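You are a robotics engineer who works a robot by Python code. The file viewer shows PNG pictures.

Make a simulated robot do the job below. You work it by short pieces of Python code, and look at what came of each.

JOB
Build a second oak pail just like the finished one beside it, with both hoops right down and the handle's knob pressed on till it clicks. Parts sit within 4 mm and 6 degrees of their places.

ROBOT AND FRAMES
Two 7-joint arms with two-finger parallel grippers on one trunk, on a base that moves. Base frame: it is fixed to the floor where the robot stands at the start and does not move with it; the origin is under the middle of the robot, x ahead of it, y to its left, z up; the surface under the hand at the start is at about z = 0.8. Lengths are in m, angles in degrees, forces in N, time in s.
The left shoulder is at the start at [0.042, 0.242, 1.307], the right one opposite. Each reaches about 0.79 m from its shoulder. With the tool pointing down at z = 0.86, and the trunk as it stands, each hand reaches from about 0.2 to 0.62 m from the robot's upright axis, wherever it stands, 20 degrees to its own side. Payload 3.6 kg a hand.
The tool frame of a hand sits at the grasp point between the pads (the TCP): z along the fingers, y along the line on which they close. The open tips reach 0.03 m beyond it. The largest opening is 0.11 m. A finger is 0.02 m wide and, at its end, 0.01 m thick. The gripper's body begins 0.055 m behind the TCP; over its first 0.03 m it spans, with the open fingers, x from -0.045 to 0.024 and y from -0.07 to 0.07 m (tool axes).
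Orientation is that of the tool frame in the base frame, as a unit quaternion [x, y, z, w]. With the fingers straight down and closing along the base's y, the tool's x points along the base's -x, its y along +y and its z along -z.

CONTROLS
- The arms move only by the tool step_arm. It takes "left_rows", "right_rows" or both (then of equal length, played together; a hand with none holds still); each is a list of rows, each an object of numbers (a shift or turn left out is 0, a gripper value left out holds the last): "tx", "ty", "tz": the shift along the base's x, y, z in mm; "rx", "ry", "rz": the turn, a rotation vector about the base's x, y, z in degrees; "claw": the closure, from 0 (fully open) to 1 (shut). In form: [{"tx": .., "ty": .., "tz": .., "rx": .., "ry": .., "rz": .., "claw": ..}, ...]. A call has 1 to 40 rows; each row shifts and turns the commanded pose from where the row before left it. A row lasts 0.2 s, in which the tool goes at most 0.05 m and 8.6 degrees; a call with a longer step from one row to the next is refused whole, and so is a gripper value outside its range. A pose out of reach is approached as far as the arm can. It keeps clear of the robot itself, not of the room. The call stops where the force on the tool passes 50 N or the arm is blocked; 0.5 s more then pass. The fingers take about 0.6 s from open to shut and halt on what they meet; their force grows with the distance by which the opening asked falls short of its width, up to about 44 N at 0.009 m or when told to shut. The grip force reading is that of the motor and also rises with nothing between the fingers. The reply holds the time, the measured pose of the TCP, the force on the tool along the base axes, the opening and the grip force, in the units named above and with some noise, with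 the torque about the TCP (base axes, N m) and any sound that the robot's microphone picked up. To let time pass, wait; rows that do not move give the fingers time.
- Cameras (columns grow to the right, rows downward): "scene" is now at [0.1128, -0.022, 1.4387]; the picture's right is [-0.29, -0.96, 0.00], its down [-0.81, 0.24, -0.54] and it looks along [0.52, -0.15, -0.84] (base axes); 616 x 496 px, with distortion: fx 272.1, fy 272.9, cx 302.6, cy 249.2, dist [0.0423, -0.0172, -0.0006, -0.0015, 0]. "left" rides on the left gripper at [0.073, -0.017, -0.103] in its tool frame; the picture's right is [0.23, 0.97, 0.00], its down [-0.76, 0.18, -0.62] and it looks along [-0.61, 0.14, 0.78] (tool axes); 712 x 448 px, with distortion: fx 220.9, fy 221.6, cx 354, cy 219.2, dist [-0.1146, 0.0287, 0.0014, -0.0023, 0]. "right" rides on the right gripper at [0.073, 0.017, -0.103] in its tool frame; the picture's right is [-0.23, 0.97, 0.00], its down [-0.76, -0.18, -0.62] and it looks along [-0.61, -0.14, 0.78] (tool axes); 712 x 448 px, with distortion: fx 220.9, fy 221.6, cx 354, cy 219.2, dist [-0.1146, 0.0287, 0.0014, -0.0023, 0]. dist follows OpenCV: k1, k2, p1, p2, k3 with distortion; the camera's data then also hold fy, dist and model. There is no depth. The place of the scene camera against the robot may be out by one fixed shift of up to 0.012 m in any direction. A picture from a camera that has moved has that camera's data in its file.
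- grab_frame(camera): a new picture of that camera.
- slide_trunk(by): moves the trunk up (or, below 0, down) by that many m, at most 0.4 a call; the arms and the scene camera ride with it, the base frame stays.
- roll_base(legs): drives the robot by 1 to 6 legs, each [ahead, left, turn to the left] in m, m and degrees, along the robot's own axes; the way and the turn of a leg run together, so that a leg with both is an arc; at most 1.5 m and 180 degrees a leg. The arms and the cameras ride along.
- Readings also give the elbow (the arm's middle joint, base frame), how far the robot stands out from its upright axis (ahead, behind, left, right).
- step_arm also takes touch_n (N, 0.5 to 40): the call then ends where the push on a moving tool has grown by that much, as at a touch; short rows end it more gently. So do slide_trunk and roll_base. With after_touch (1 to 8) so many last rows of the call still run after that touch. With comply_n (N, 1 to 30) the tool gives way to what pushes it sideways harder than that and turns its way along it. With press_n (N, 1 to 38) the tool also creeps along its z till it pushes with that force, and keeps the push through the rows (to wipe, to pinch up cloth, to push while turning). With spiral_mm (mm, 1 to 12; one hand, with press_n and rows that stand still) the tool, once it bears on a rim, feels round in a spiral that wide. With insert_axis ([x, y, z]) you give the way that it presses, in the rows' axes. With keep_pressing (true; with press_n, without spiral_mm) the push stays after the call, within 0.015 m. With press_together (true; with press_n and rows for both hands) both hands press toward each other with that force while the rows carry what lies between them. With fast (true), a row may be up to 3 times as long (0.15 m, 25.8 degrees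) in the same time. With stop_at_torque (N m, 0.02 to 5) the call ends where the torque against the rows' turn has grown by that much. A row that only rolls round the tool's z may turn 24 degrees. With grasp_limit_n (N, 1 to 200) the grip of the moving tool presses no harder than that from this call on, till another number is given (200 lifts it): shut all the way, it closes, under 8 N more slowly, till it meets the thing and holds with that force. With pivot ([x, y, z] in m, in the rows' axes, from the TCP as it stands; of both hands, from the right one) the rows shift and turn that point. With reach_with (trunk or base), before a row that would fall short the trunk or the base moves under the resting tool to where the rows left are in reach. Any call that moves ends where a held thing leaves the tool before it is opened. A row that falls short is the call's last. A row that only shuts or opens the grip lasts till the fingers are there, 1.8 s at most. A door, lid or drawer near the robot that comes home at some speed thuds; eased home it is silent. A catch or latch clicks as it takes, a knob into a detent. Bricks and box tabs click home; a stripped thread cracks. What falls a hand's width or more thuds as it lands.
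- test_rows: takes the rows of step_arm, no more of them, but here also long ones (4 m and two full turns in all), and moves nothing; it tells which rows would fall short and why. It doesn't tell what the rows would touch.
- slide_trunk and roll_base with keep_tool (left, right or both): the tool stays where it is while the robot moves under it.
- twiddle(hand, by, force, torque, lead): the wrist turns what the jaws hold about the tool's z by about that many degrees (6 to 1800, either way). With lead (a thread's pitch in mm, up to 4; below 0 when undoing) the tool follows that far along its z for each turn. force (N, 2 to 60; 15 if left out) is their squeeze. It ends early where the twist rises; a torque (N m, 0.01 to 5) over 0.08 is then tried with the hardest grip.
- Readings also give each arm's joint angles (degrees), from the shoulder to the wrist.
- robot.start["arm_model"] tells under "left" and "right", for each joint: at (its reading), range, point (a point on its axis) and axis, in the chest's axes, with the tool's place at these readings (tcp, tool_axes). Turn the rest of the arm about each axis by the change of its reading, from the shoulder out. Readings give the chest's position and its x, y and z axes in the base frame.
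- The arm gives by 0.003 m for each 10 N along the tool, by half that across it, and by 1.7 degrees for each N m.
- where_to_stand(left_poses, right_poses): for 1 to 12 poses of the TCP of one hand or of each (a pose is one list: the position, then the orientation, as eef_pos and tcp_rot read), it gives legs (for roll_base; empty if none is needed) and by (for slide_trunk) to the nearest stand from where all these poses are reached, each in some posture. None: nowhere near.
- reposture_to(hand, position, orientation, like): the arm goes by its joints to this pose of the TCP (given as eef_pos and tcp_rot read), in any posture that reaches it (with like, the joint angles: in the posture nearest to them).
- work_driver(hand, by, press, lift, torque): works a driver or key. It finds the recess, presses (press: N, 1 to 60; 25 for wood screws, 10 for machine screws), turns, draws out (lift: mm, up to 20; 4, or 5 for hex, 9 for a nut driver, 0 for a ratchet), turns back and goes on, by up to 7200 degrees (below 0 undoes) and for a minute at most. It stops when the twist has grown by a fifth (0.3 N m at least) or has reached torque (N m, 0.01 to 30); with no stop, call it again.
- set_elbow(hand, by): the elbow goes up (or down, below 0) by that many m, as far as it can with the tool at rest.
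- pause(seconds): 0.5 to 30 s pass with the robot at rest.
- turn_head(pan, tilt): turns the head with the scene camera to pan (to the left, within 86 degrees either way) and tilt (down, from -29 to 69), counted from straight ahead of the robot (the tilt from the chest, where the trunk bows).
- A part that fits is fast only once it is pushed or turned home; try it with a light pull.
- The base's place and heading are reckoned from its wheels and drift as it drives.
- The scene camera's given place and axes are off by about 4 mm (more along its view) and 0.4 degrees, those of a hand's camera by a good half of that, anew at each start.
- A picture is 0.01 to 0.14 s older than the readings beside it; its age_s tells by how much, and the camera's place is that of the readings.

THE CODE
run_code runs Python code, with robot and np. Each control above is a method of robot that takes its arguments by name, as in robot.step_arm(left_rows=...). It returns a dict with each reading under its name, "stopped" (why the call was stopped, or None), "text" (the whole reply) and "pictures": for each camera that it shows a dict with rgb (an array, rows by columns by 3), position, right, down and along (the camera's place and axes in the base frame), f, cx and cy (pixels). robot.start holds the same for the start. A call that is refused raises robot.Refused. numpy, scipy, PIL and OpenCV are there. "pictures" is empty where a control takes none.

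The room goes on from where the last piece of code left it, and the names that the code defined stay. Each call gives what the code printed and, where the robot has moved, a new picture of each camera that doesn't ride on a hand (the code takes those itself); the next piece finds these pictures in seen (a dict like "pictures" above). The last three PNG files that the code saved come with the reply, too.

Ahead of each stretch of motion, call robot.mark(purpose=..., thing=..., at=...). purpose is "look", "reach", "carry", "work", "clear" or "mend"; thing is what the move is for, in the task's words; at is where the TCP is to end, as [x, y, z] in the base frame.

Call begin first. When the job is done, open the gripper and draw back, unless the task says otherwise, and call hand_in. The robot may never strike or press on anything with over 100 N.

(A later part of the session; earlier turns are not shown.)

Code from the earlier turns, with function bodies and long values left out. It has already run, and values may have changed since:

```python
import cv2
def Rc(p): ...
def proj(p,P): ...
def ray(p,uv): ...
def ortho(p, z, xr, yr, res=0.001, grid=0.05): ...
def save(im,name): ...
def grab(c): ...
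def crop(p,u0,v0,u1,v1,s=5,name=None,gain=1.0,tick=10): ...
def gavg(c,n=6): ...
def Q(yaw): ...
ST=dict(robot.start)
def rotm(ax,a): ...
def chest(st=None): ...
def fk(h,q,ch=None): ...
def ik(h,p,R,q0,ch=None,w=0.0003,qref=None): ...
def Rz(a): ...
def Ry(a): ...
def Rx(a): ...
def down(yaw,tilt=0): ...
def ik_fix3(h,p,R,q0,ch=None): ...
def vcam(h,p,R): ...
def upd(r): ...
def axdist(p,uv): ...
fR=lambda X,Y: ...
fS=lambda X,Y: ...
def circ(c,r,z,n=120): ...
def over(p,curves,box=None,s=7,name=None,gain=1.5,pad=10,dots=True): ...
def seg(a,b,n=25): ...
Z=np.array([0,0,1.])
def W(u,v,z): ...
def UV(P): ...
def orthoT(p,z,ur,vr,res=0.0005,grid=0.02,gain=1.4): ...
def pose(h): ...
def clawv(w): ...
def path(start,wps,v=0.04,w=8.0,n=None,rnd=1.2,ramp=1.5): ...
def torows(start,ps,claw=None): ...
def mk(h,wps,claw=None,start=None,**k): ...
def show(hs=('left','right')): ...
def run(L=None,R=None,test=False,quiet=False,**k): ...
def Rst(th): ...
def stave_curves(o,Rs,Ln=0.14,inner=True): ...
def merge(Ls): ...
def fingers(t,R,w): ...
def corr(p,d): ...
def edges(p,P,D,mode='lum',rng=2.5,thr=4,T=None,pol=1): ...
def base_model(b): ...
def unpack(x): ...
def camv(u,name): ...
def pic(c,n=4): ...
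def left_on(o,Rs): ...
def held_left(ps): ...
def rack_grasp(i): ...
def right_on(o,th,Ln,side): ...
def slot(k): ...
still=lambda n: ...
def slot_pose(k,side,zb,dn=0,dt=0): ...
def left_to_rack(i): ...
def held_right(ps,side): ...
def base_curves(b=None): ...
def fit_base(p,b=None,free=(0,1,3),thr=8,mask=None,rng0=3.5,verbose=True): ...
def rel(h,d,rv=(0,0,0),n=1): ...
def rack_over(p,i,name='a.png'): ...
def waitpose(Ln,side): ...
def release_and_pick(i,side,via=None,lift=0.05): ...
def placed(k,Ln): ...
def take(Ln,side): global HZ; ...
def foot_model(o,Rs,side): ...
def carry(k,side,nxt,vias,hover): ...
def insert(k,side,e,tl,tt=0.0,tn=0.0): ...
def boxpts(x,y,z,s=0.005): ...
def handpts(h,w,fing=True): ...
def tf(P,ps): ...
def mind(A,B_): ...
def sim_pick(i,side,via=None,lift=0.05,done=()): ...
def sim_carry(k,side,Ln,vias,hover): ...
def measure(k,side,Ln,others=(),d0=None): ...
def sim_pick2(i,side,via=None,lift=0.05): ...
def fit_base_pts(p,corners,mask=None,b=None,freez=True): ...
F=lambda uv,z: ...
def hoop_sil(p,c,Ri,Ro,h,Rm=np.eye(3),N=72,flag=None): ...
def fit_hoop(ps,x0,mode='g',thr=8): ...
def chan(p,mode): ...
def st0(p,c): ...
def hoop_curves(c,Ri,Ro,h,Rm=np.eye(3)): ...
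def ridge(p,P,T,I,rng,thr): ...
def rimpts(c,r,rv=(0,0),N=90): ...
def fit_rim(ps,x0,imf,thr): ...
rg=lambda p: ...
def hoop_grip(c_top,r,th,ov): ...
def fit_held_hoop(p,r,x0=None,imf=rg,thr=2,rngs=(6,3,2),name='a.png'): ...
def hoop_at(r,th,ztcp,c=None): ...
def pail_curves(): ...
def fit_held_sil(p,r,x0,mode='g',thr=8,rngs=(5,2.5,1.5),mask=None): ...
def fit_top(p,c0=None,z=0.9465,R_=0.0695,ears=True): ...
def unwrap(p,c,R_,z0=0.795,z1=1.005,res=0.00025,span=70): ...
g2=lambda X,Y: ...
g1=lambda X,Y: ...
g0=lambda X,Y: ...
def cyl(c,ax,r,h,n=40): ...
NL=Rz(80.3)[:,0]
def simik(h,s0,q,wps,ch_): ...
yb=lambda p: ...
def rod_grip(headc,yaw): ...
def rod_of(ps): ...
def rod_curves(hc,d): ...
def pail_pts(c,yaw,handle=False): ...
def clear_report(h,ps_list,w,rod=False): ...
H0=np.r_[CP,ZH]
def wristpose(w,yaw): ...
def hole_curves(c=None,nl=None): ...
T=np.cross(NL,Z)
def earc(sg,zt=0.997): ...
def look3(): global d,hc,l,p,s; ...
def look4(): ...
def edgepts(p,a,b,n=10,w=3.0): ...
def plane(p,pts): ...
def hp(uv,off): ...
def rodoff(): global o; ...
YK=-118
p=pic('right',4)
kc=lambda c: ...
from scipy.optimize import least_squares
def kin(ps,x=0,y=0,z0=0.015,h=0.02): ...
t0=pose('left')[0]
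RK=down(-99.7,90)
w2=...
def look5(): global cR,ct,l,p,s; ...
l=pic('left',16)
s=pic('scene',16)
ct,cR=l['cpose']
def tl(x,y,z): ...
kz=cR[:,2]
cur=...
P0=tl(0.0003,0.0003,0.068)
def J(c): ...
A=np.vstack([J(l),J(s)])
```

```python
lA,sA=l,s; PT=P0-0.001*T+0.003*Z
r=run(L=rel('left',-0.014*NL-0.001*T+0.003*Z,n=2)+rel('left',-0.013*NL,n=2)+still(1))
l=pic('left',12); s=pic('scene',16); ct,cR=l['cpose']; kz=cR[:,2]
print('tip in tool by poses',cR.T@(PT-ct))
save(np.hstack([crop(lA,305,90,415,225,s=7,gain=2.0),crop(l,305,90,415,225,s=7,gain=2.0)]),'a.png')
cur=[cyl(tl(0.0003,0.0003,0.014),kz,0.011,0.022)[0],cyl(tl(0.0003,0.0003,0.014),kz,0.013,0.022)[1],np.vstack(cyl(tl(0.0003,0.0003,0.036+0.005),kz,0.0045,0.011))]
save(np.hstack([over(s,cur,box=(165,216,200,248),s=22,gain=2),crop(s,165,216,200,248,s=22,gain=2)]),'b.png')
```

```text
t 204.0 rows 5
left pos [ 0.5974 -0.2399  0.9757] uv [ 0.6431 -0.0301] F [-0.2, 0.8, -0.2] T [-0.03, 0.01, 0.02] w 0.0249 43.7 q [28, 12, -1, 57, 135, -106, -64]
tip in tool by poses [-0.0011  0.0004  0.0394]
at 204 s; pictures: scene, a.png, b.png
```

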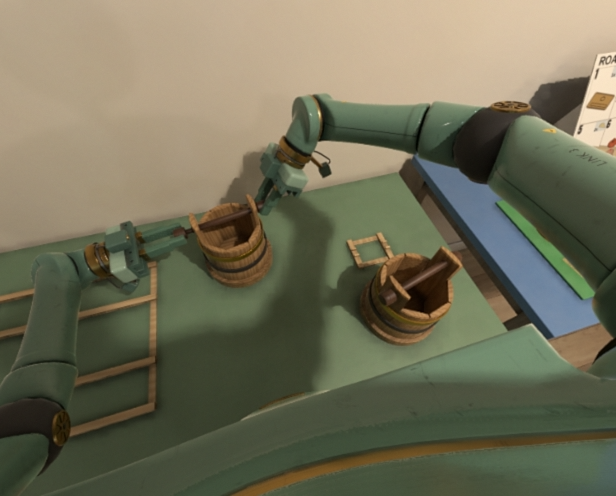

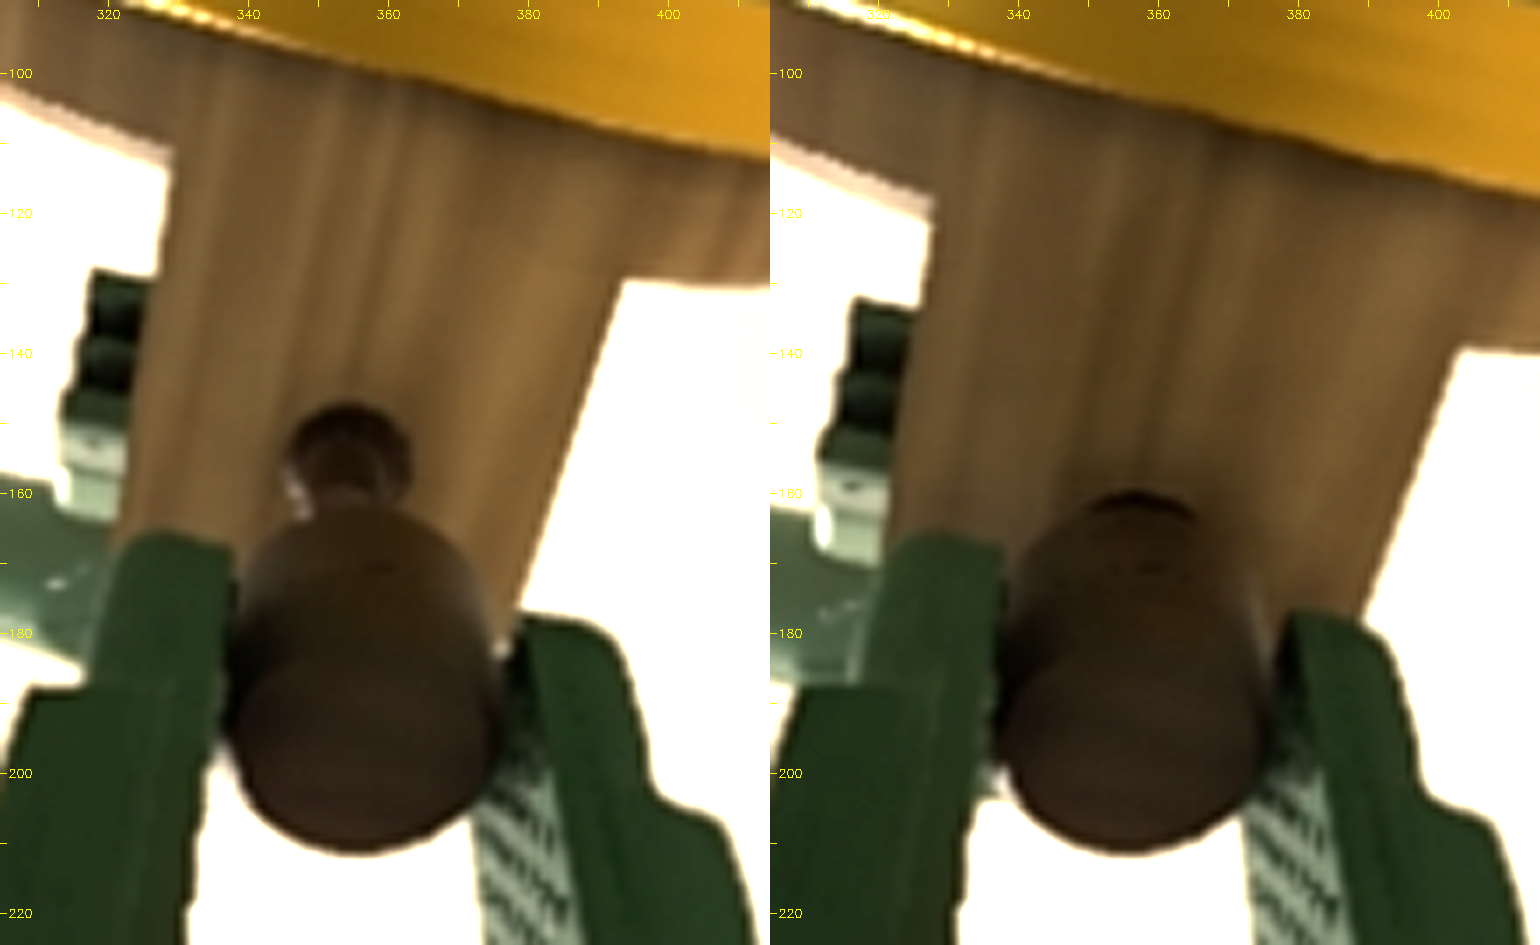

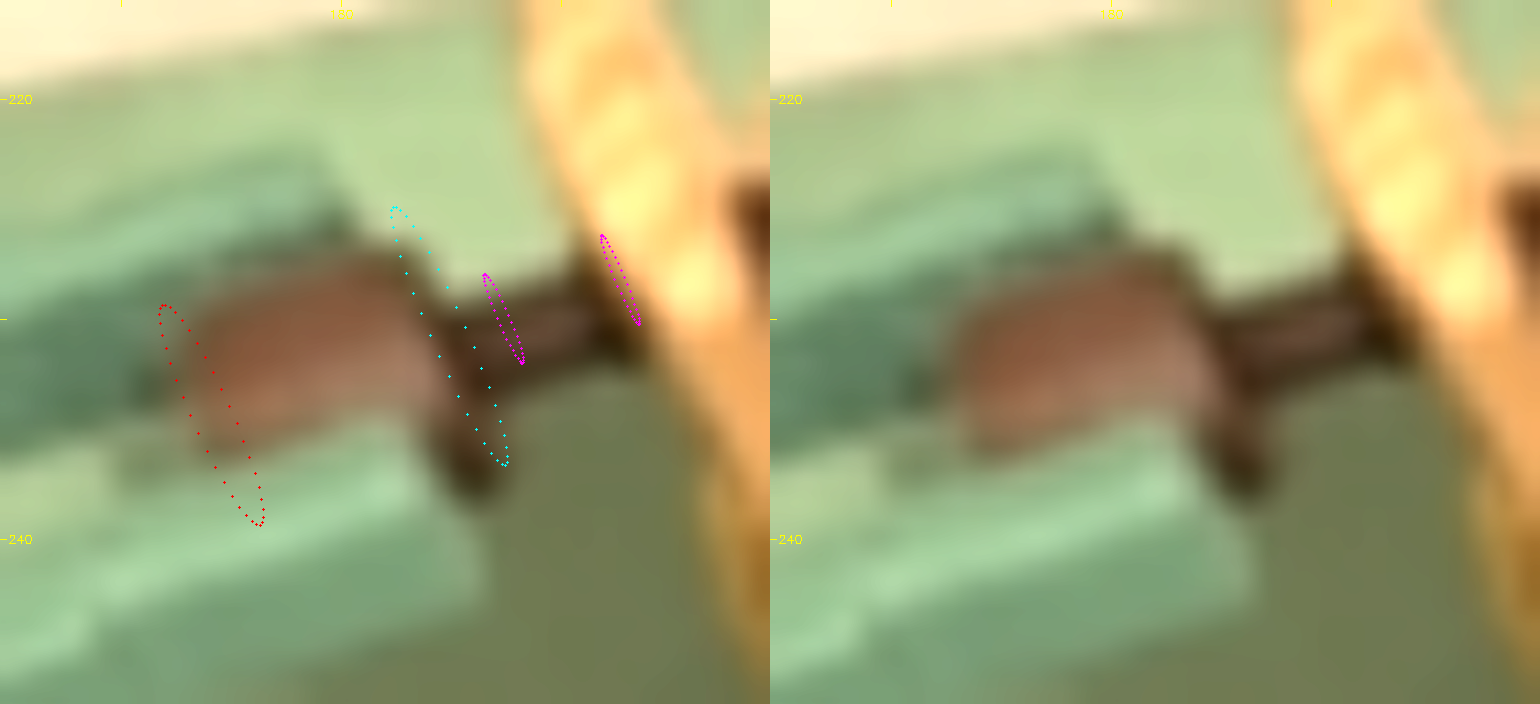

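```python
fa=np.array([(329.2,114.2),(393.5,129.4),(354.3,146.9)]); fb=np.array([(327.8,121.8),(402.6,139.5),(357.0,159.6)])
oA=np.array(lA['position']); offs=[0.062,0.064,(PT-H0)@NL-0.015]
X=np.array([oA+(o_-(oA-H0)@NL)/(v@NL)*v for v,o_ in zip(ray(lA,fa),offs)])
f=least_squares(lambda m:(proj(lA,X-m)-fb).ravel(),-0.027*NL); m=f.x; print(m@NL,m@T,m[2],f.fun)
f=least_squares(lambda m:np.r_[(proj(lA,X-m)-fb).ravel(),(m@NL+0.0283)*2000],-0.027*NL); m=f.x; print(m@NL,m@T,m[2],f.fun)
```

```text
-0.03019870705501172 -0.0016889051139101822 0.0021135730081338106 [-0.014   0.0405  0.016  -0.0211 -0.0004 -0.0207]
-0.028364973014057403 -0.0018711609303729536 0.0015456240472293298 [ 0.3883  0.2173 -0.4527 -0.0531  0.0527 -0.2767 -0.1299]
at 204 s; pictures: none, as the robot has not moved
```

```python
tL0=pose('left')[0]; tR0=pose('right')[0]
robot.mark(purpose='work',thing="handle's knob, press on",at=[float(x) for x in tL0-0.014*NL])
r=run(L=rel('left',-0.001*NL+0.0007*T+0.0011*Z)+rel('left',-0.012*NL,n=6),touch_n=4)
def look6():
    global l,s,p
    l=pic('left',8); s=pic('scene',16); p=pic('right',6)
    a=pose('left')[0]-tL0; b=pose('right')[0]-tR0
    print('L',np.round(np.array([a@NL,a@T,a[2]])*1000,1),'R',np.round(np.array([b@NL,b@T,b[2]])*1000,1))
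    for h in ('left','right'):
        F=np.array(ST[h+'_ft_force']); print(h,'F',np.round([F@NL,F@T,F[2]],1))
    save(np.hstack([crop(l,305,110,415,245,s=6,gain=2.0),crop(p,305,120,415,255,s=6,gain=1.8)]),'a.png')
    crop(s,160,180,290,262,s=11,gain=1.8,name='b.png')
look6()
```

```text
t 205.8 rows 7
left pos [ 0.5971 -0.251   0.9764] uv [ 0.6464 -0.0407] F [0.4, 1.1, -1.3] T [-0.01, 0.03, 0.06] w 0.0249 43.7 q [28, 11, -1, 58, 134, -104, -65]
L [-11.    1.6   0.7] R [-0.5 -0.1 -0.2]
left F [ 1.2  0.2 -1.3]
right F [-0.8  0.1  0.5]
at 206 s; pictures: scene, a.png, b.png
```

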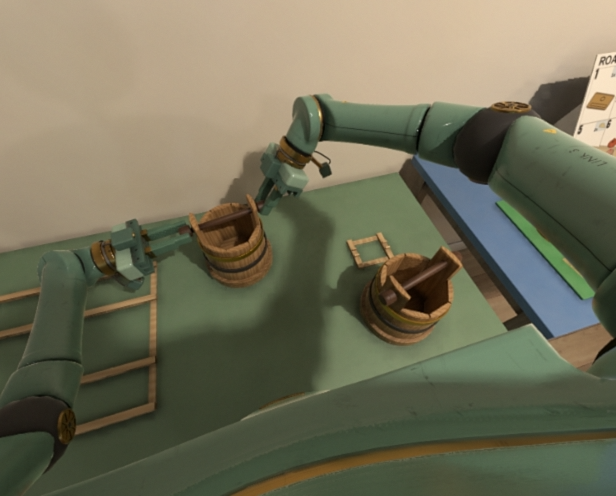

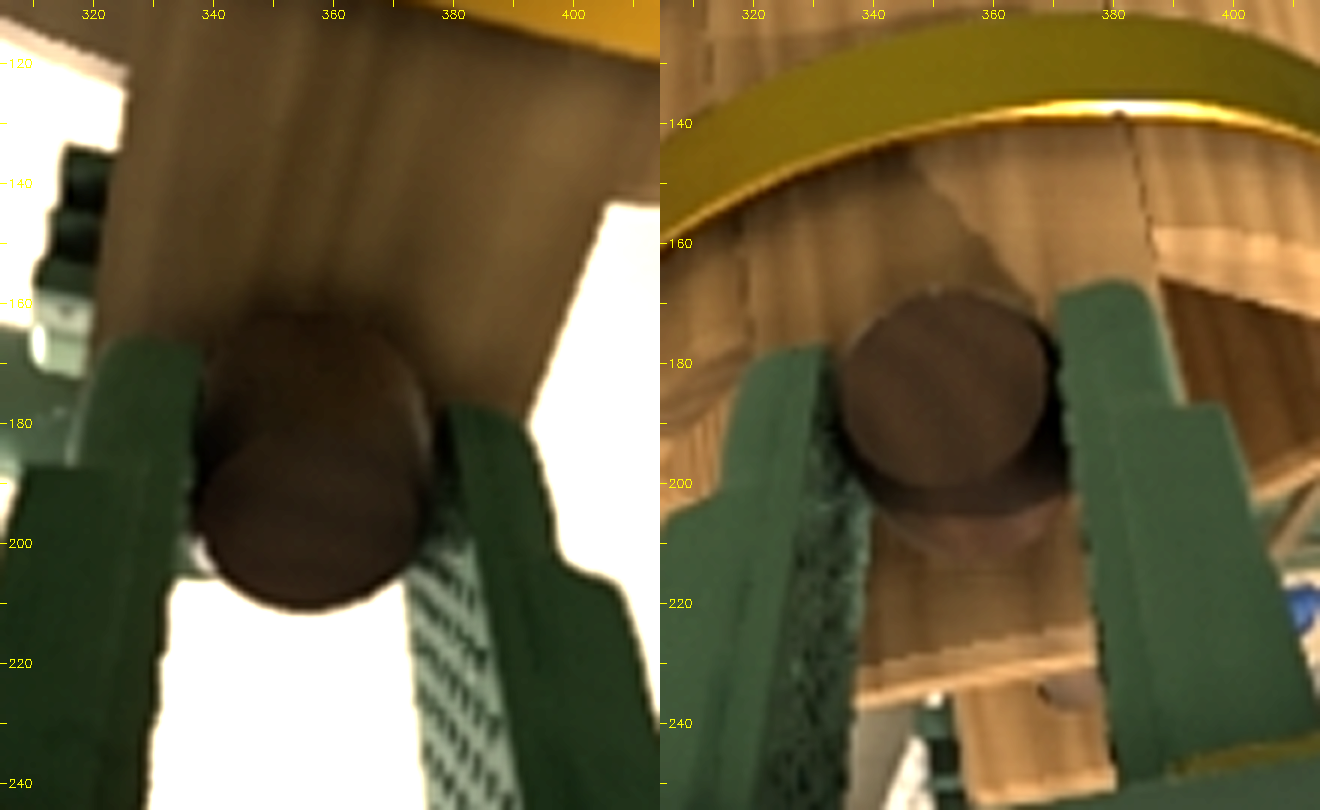

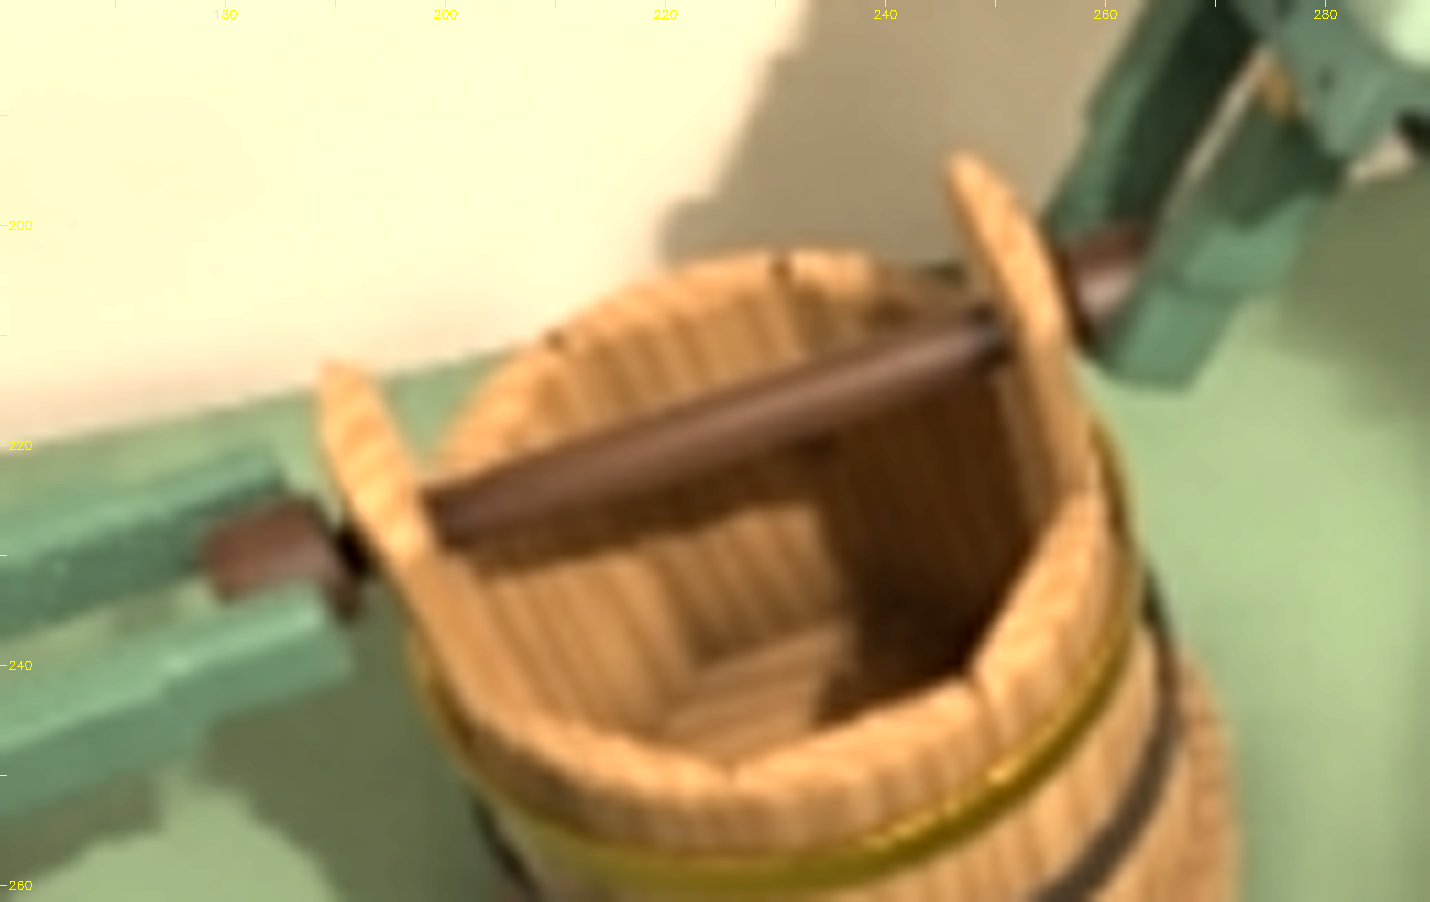

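```python
r=run(L=rel('left',-0.003*NL-0.0002*Z,n=2)+rel('left',-0.0048*NL,n=4)+still(2),R=still(2)+rel('right',0.0028*NL,n=4)+still(2))
print(r['text'])
look6()
```

```text
STOP: None {'heard': 'snap'}
t 207.5 rows 8
left pos [ 0.5971 -0.2543  0.9763] uv [ 0.6475 -0.0438] F [3.0, 11.3, -1.4] T [0.15, -0.04, -0.03] w 0.0249 43.9 q [28, 10, -1, 57, 133, -104, -65]
right pos [ 0.5621 -0.4564  0.9919] uv [ 0.6809 -0.2462] F [-2.2, -12.0, 1.7] T [0.06, 0.01, 0.03] w 0.0239 44.0 q [76, 23, -90, 63, -86, 72, 89]
t: 207.5
left_eef_pos: [0.5971, -0.2543, 0.9763]
left_tcp_rot: [-0.54, -0.457, 0.541, -0.454]
left_ft_force: [3.0, 11.3, -1.4]
left_mean force: [2.12, 11.29, -2.16]
left_torque: [0.15, -0.04, -0.03]
left_grip_width: 0.0249
left_gripper_force: 43.9
left_joint angles: [28.5, 10.4, -1.2, 57.3, 133.0, -103.9, -64.7]
left_elbow: [0.3565, -0.0069, 1.0432]
right_eef_pos: [0.5621, -0.4564, 0.9919]
right_tcp_rot: [-0.614, 0.727, 0.201, 0.233]
right_ft_force: [-2.2, -12.0, 1.7]
right_mean force: [-2.4, -11.55, 2.05]
right_torque: [0.06, 0.01, 0.03]
right_grip_width: 0.0239
right_gripper_force: 44.0
right_joint angles: [76.0, 23.1, -89.8, 62.8, -86.5, 71.7, 89.4]
right_elbow: [0.2756, -0.6456, 1.2192]
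left joints allow a turn about the tool's z of: [120.0, -250.0]
right joints allow a turn about the tool's z of: [80.0, -260.0]
trunk travel left (down, up): [-0.422, 0.341]
robot x, y, heading: [0.0701, -0.2218, -18.3]
stands out: [0.607, 0.314, 0.378, 0.403]
chest position: [0.0939, -0.2313, 1.3085]
chest axes: [[0.9467, -0.3163, -0.0608], [0.3168, 0.9485, 0.0], [0.0577, -0.0192, 0.9982]]
head pan, tilt: [-16.6, 57.2]
heard: snap
L [-14.2   2.1   0.6] R [-1.9  0.7 -0.6]
left F [11.6  1.1 -1.4]
right F [-12.2  -0.1   1.7]
at 208 s; pictures: scene, a.png, b.png
```

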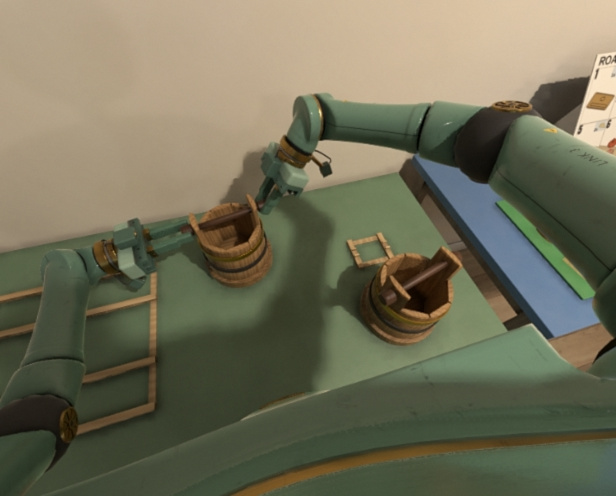

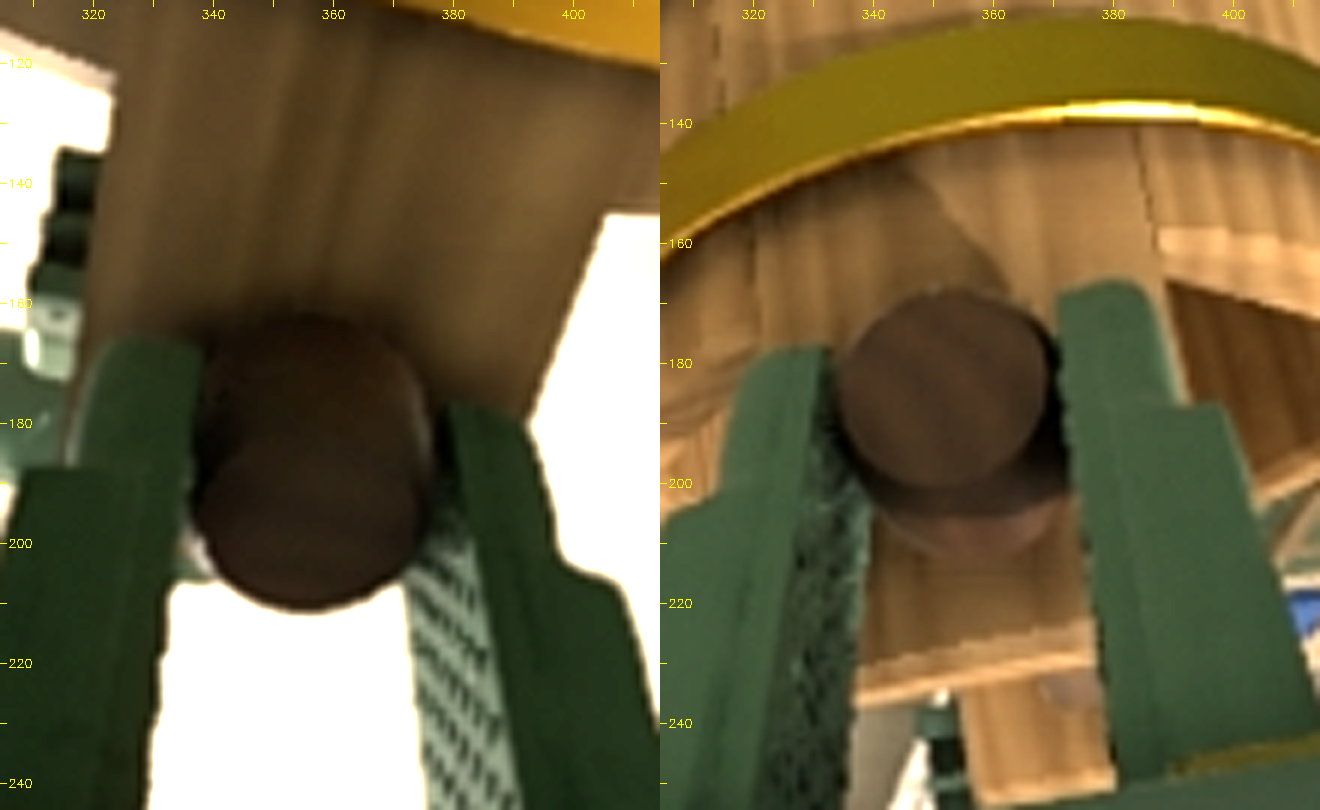

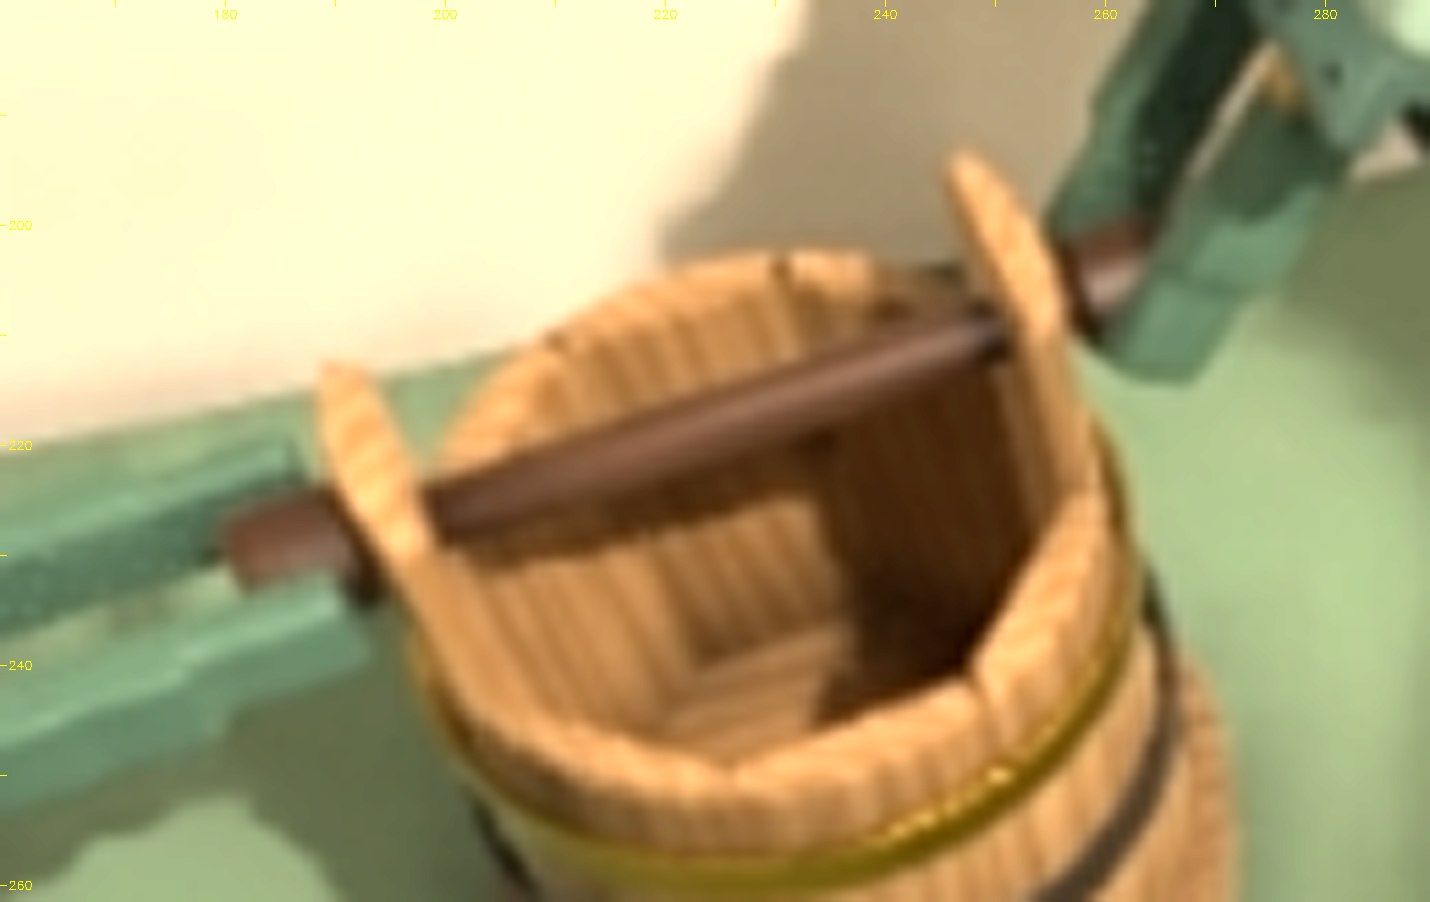

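```python
robot.mark(purpose='work',thing="handle's knob, light pull to check",at=[float(x) for x in pose('left')[0]+0.002*NL])
r=run(L=rel('left',0.0062*NL-0.0005*T-0.0003*Z,n=4)+still(3),R=rel('right',-0.0026*NL-0.0003*T,n=4)+still(3))
print(r.get('left_mean force'),r.get('right_mean force'))
look6()
```

```text
t 209.0 rows 7
left pos [ 0.5957 -0.254   0.9762] uv [ 0.6461 -0.044 ] F [0.6, 2.6, -1.0] T [0.12, -0.07, 0.0] w 0.0249 44.1 q [28, 10, -1, 57, 133, -104, -65]
right pos [ 0.5602 -0.455   0.9915] uv [ 0.6787 -0.2455] F [0.4, -3.3, 0.6] T [-0.02, -0.02, -0.14] w 0.0239 43.7 q [76, 23, -90, 63, -87, 71, 90]
[0.36, 2.27, -1.09] [0.76, -2.44, 0.13]
L [-14.2   0.7   0.5] R [-0.8 -1.4 -1. ]
left F [ 2.7  0.2 -1. ]
right F [-3.2  1.   0.6]
at 209 s; pictures: scene, a.png, b.png
```

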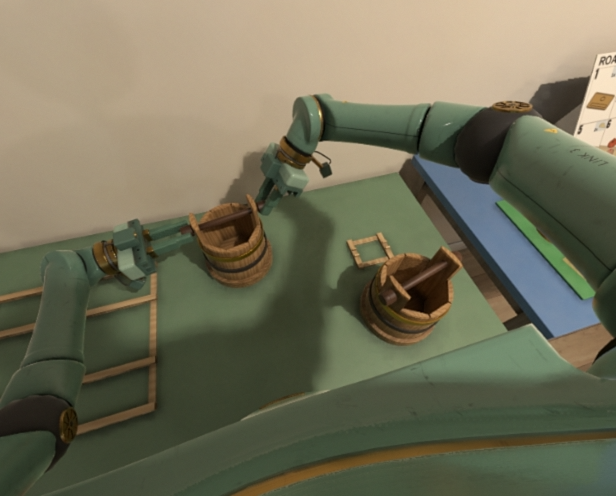

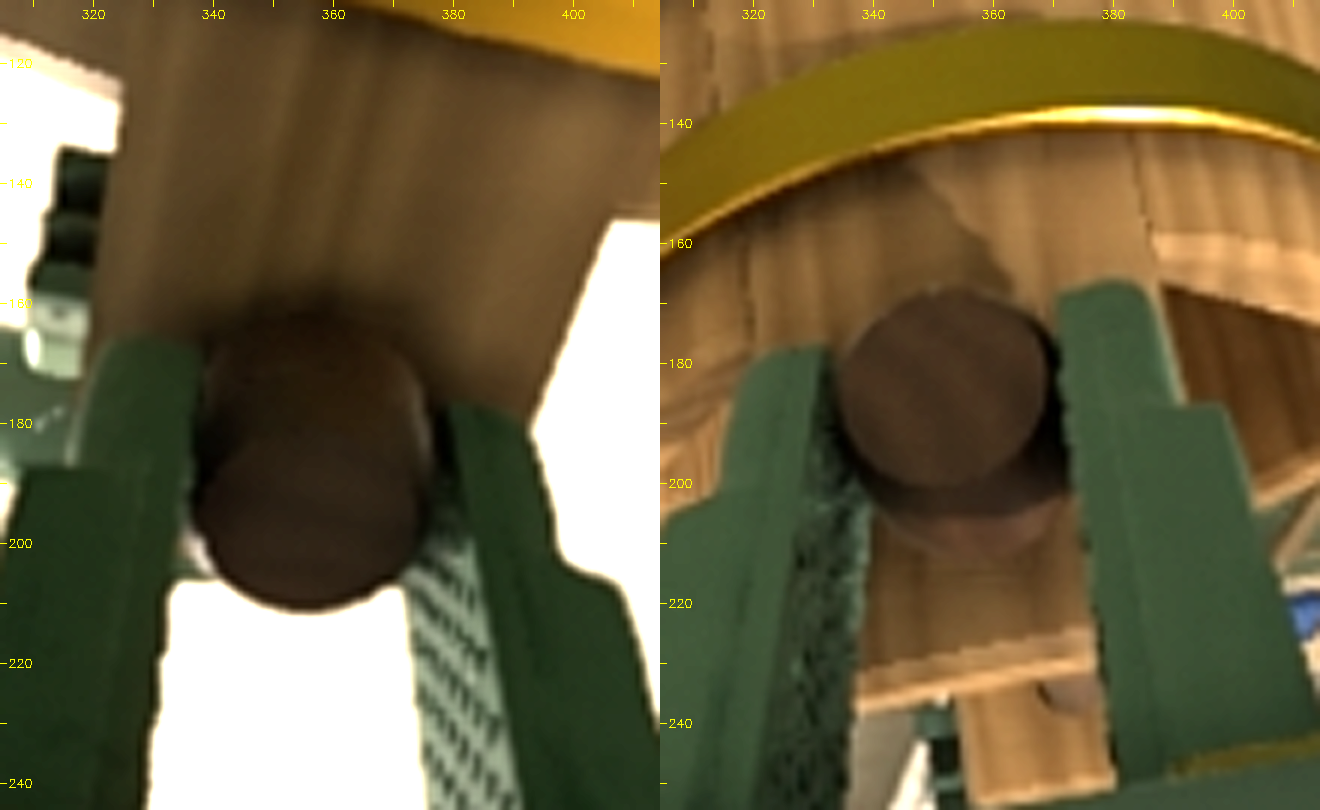

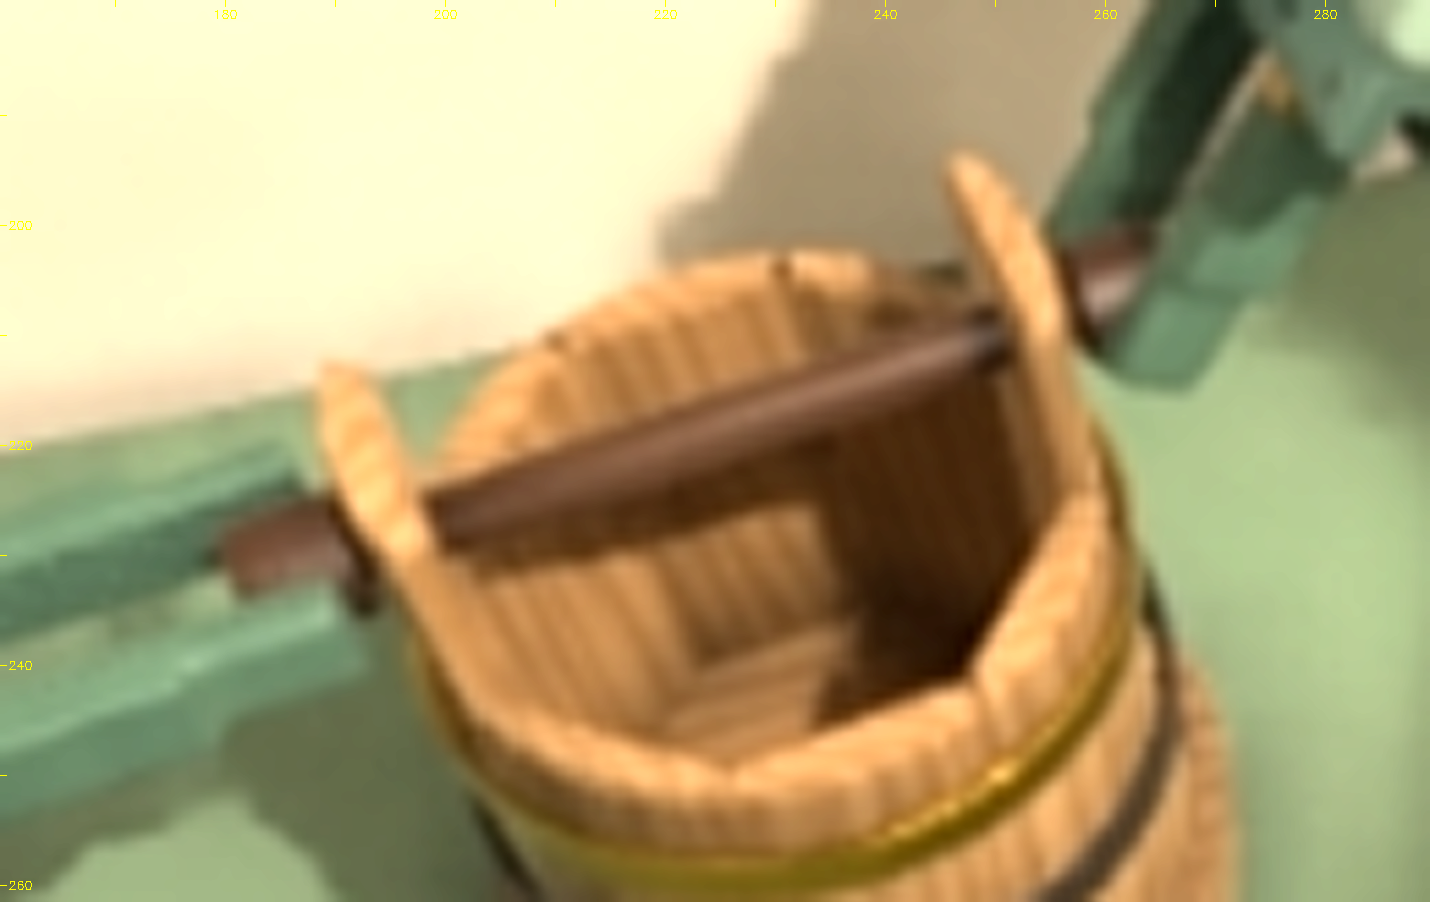

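```python
r=run(L=rel('left',0.0036*NL,n=3)+still(3),R=rel('right',-0.0022*NL,n=3)+still(3))
print(r.get('left_mean force'),r.get('right_mean force'))
look6()
```

```text
t 210.3 rows 6
left pos [ 0.597  -0.2525  0.9753] uv [ 0.6468 -0.0421] F [-0.6, -3.2, -0.4] T [0.13, -0.05, 0.04] w 0.0249 43.7 q [28, 10, -1, 57, 134, -104, -65]
right pos [ 0.562  -0.4543  0.9925] uv [ 0.6801 -0.2442] F [1.6, 2.7, -0.5] T [-0.08, 0.0, -0.17] w 0.0239 43.5 q [76, 23, -90, 64, -87, 71, 90]
[-1.36, -2.97, -0.13] [2.44, 2.89, -0.61]
L [-12.5   1.7  -0.4] R [0.1 0.3 0. ]
left F [-3.3 -0.1 -0.4]
right F [ 2.9  1.1 -0.5]
at 210 s; pictures: scene, a.png, b.png
```

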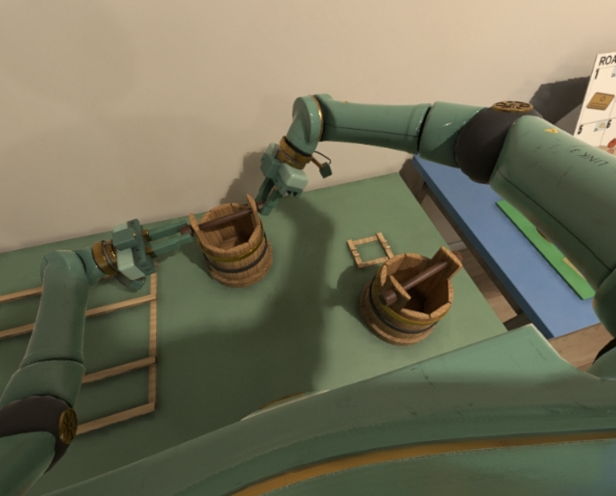

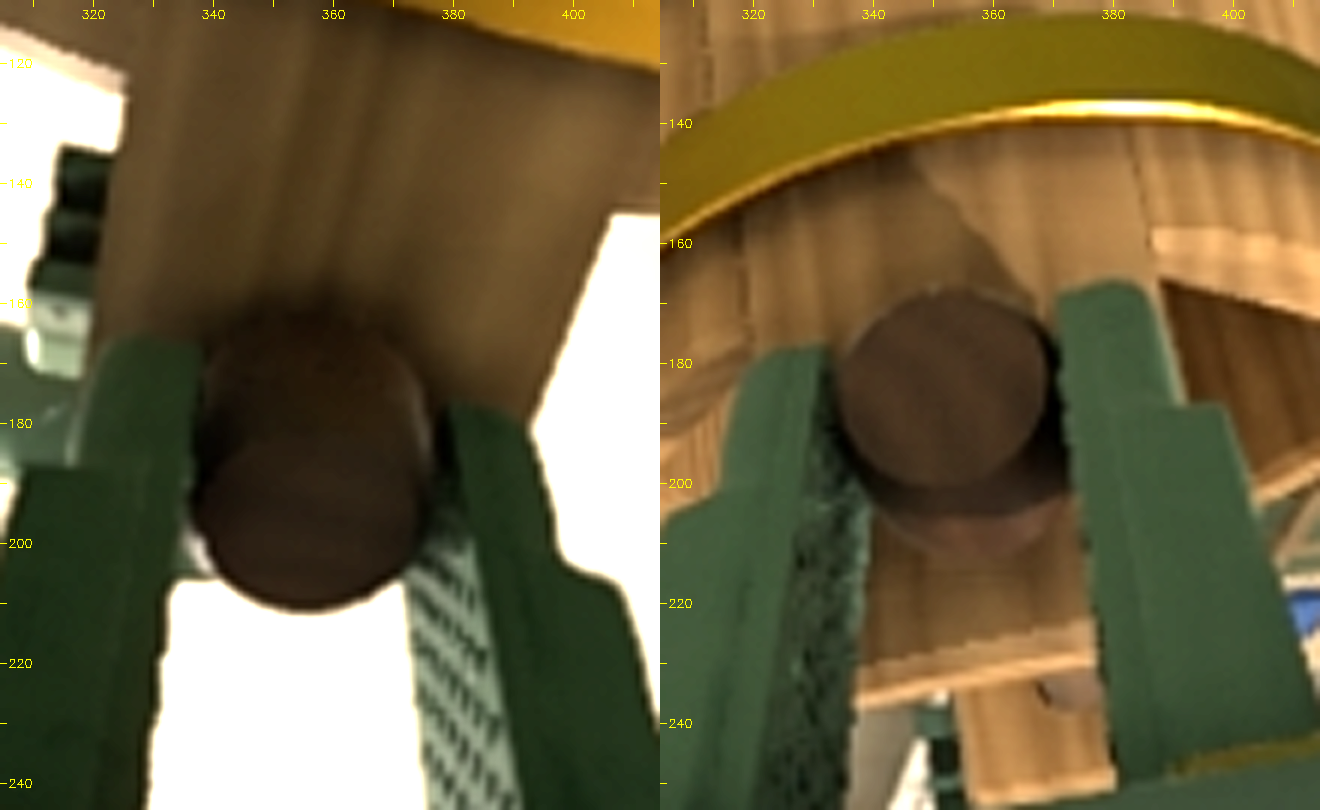

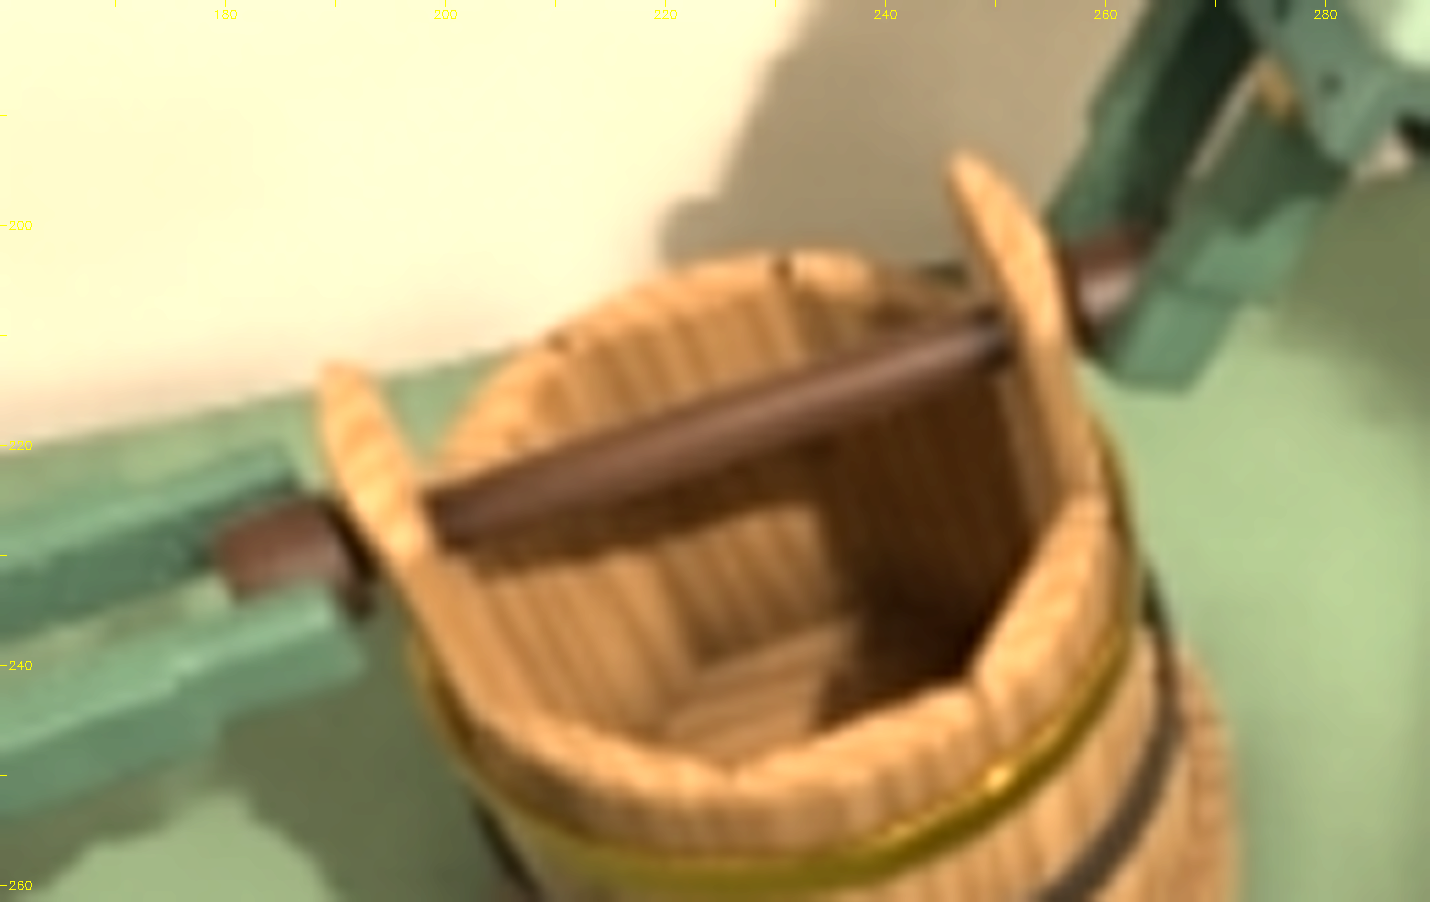

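```python
tl_,Rl=pose('left'); tr_,Rr=pose('right')
eL=tl_+0.10*NL-0.03*T+0.01*Z; eR=tr_-0.095*NL+0.045*Z-0.02*T
robot.mark(purpose='clear',thing='handle and knob',at=[float(x) for x in eL])
Lr=rel('left',-0.0017*NL)+[dict(claw=clawv(0.055))]+still(1)+mk('left',[(tl_+0.035*NL,None,0.02),(eL,None,0.03)])
Rr_=rel('right',0.0013*NL)+[dict(claw=clawv(0.055))]+still(1)+mk('right',[(tr_-0.03*NL+0.012*Z,None,0.02),(eR,None,0.03)])
run(L=Lr,R=Rr_,test=True)
r=run(L=Lr,R=Rr_)
l=pic('left',12); s=pic('scene',16); p=pic('right',12)
crop(l,150,0,480,200,s=4,gain=1.7,name='a.png')
crop(s,160,175,480,350,s=4,gain=1.5,name='b.png')
crop(p,270,70,450,250,s=5,gain=1.6,name='c.png')
```

```text
9 every row is in reach
t 212.8 rows 9
left pos [ 0.5841 -0.1484  0.9869] uv [0.6004 0.0519] F [0.2, -0.4, -0.7] T [-0.01, 0.01, -0.02] w 0.0549 0.0 q [21, 22, 2, 65, 147, -113, -58]
right pos [ 0.5256 -0.5439  1.0362] uv [ 0.6752 -0.3408] F [0.2, 0.4, 0.9] T [0.0, 0.01, -0.01] w 0.0557 0.0 q [80, 37, -89, 71, -85, 79, 83]
at 213 s; pictures: scene, a.png, b.png, c.png
```

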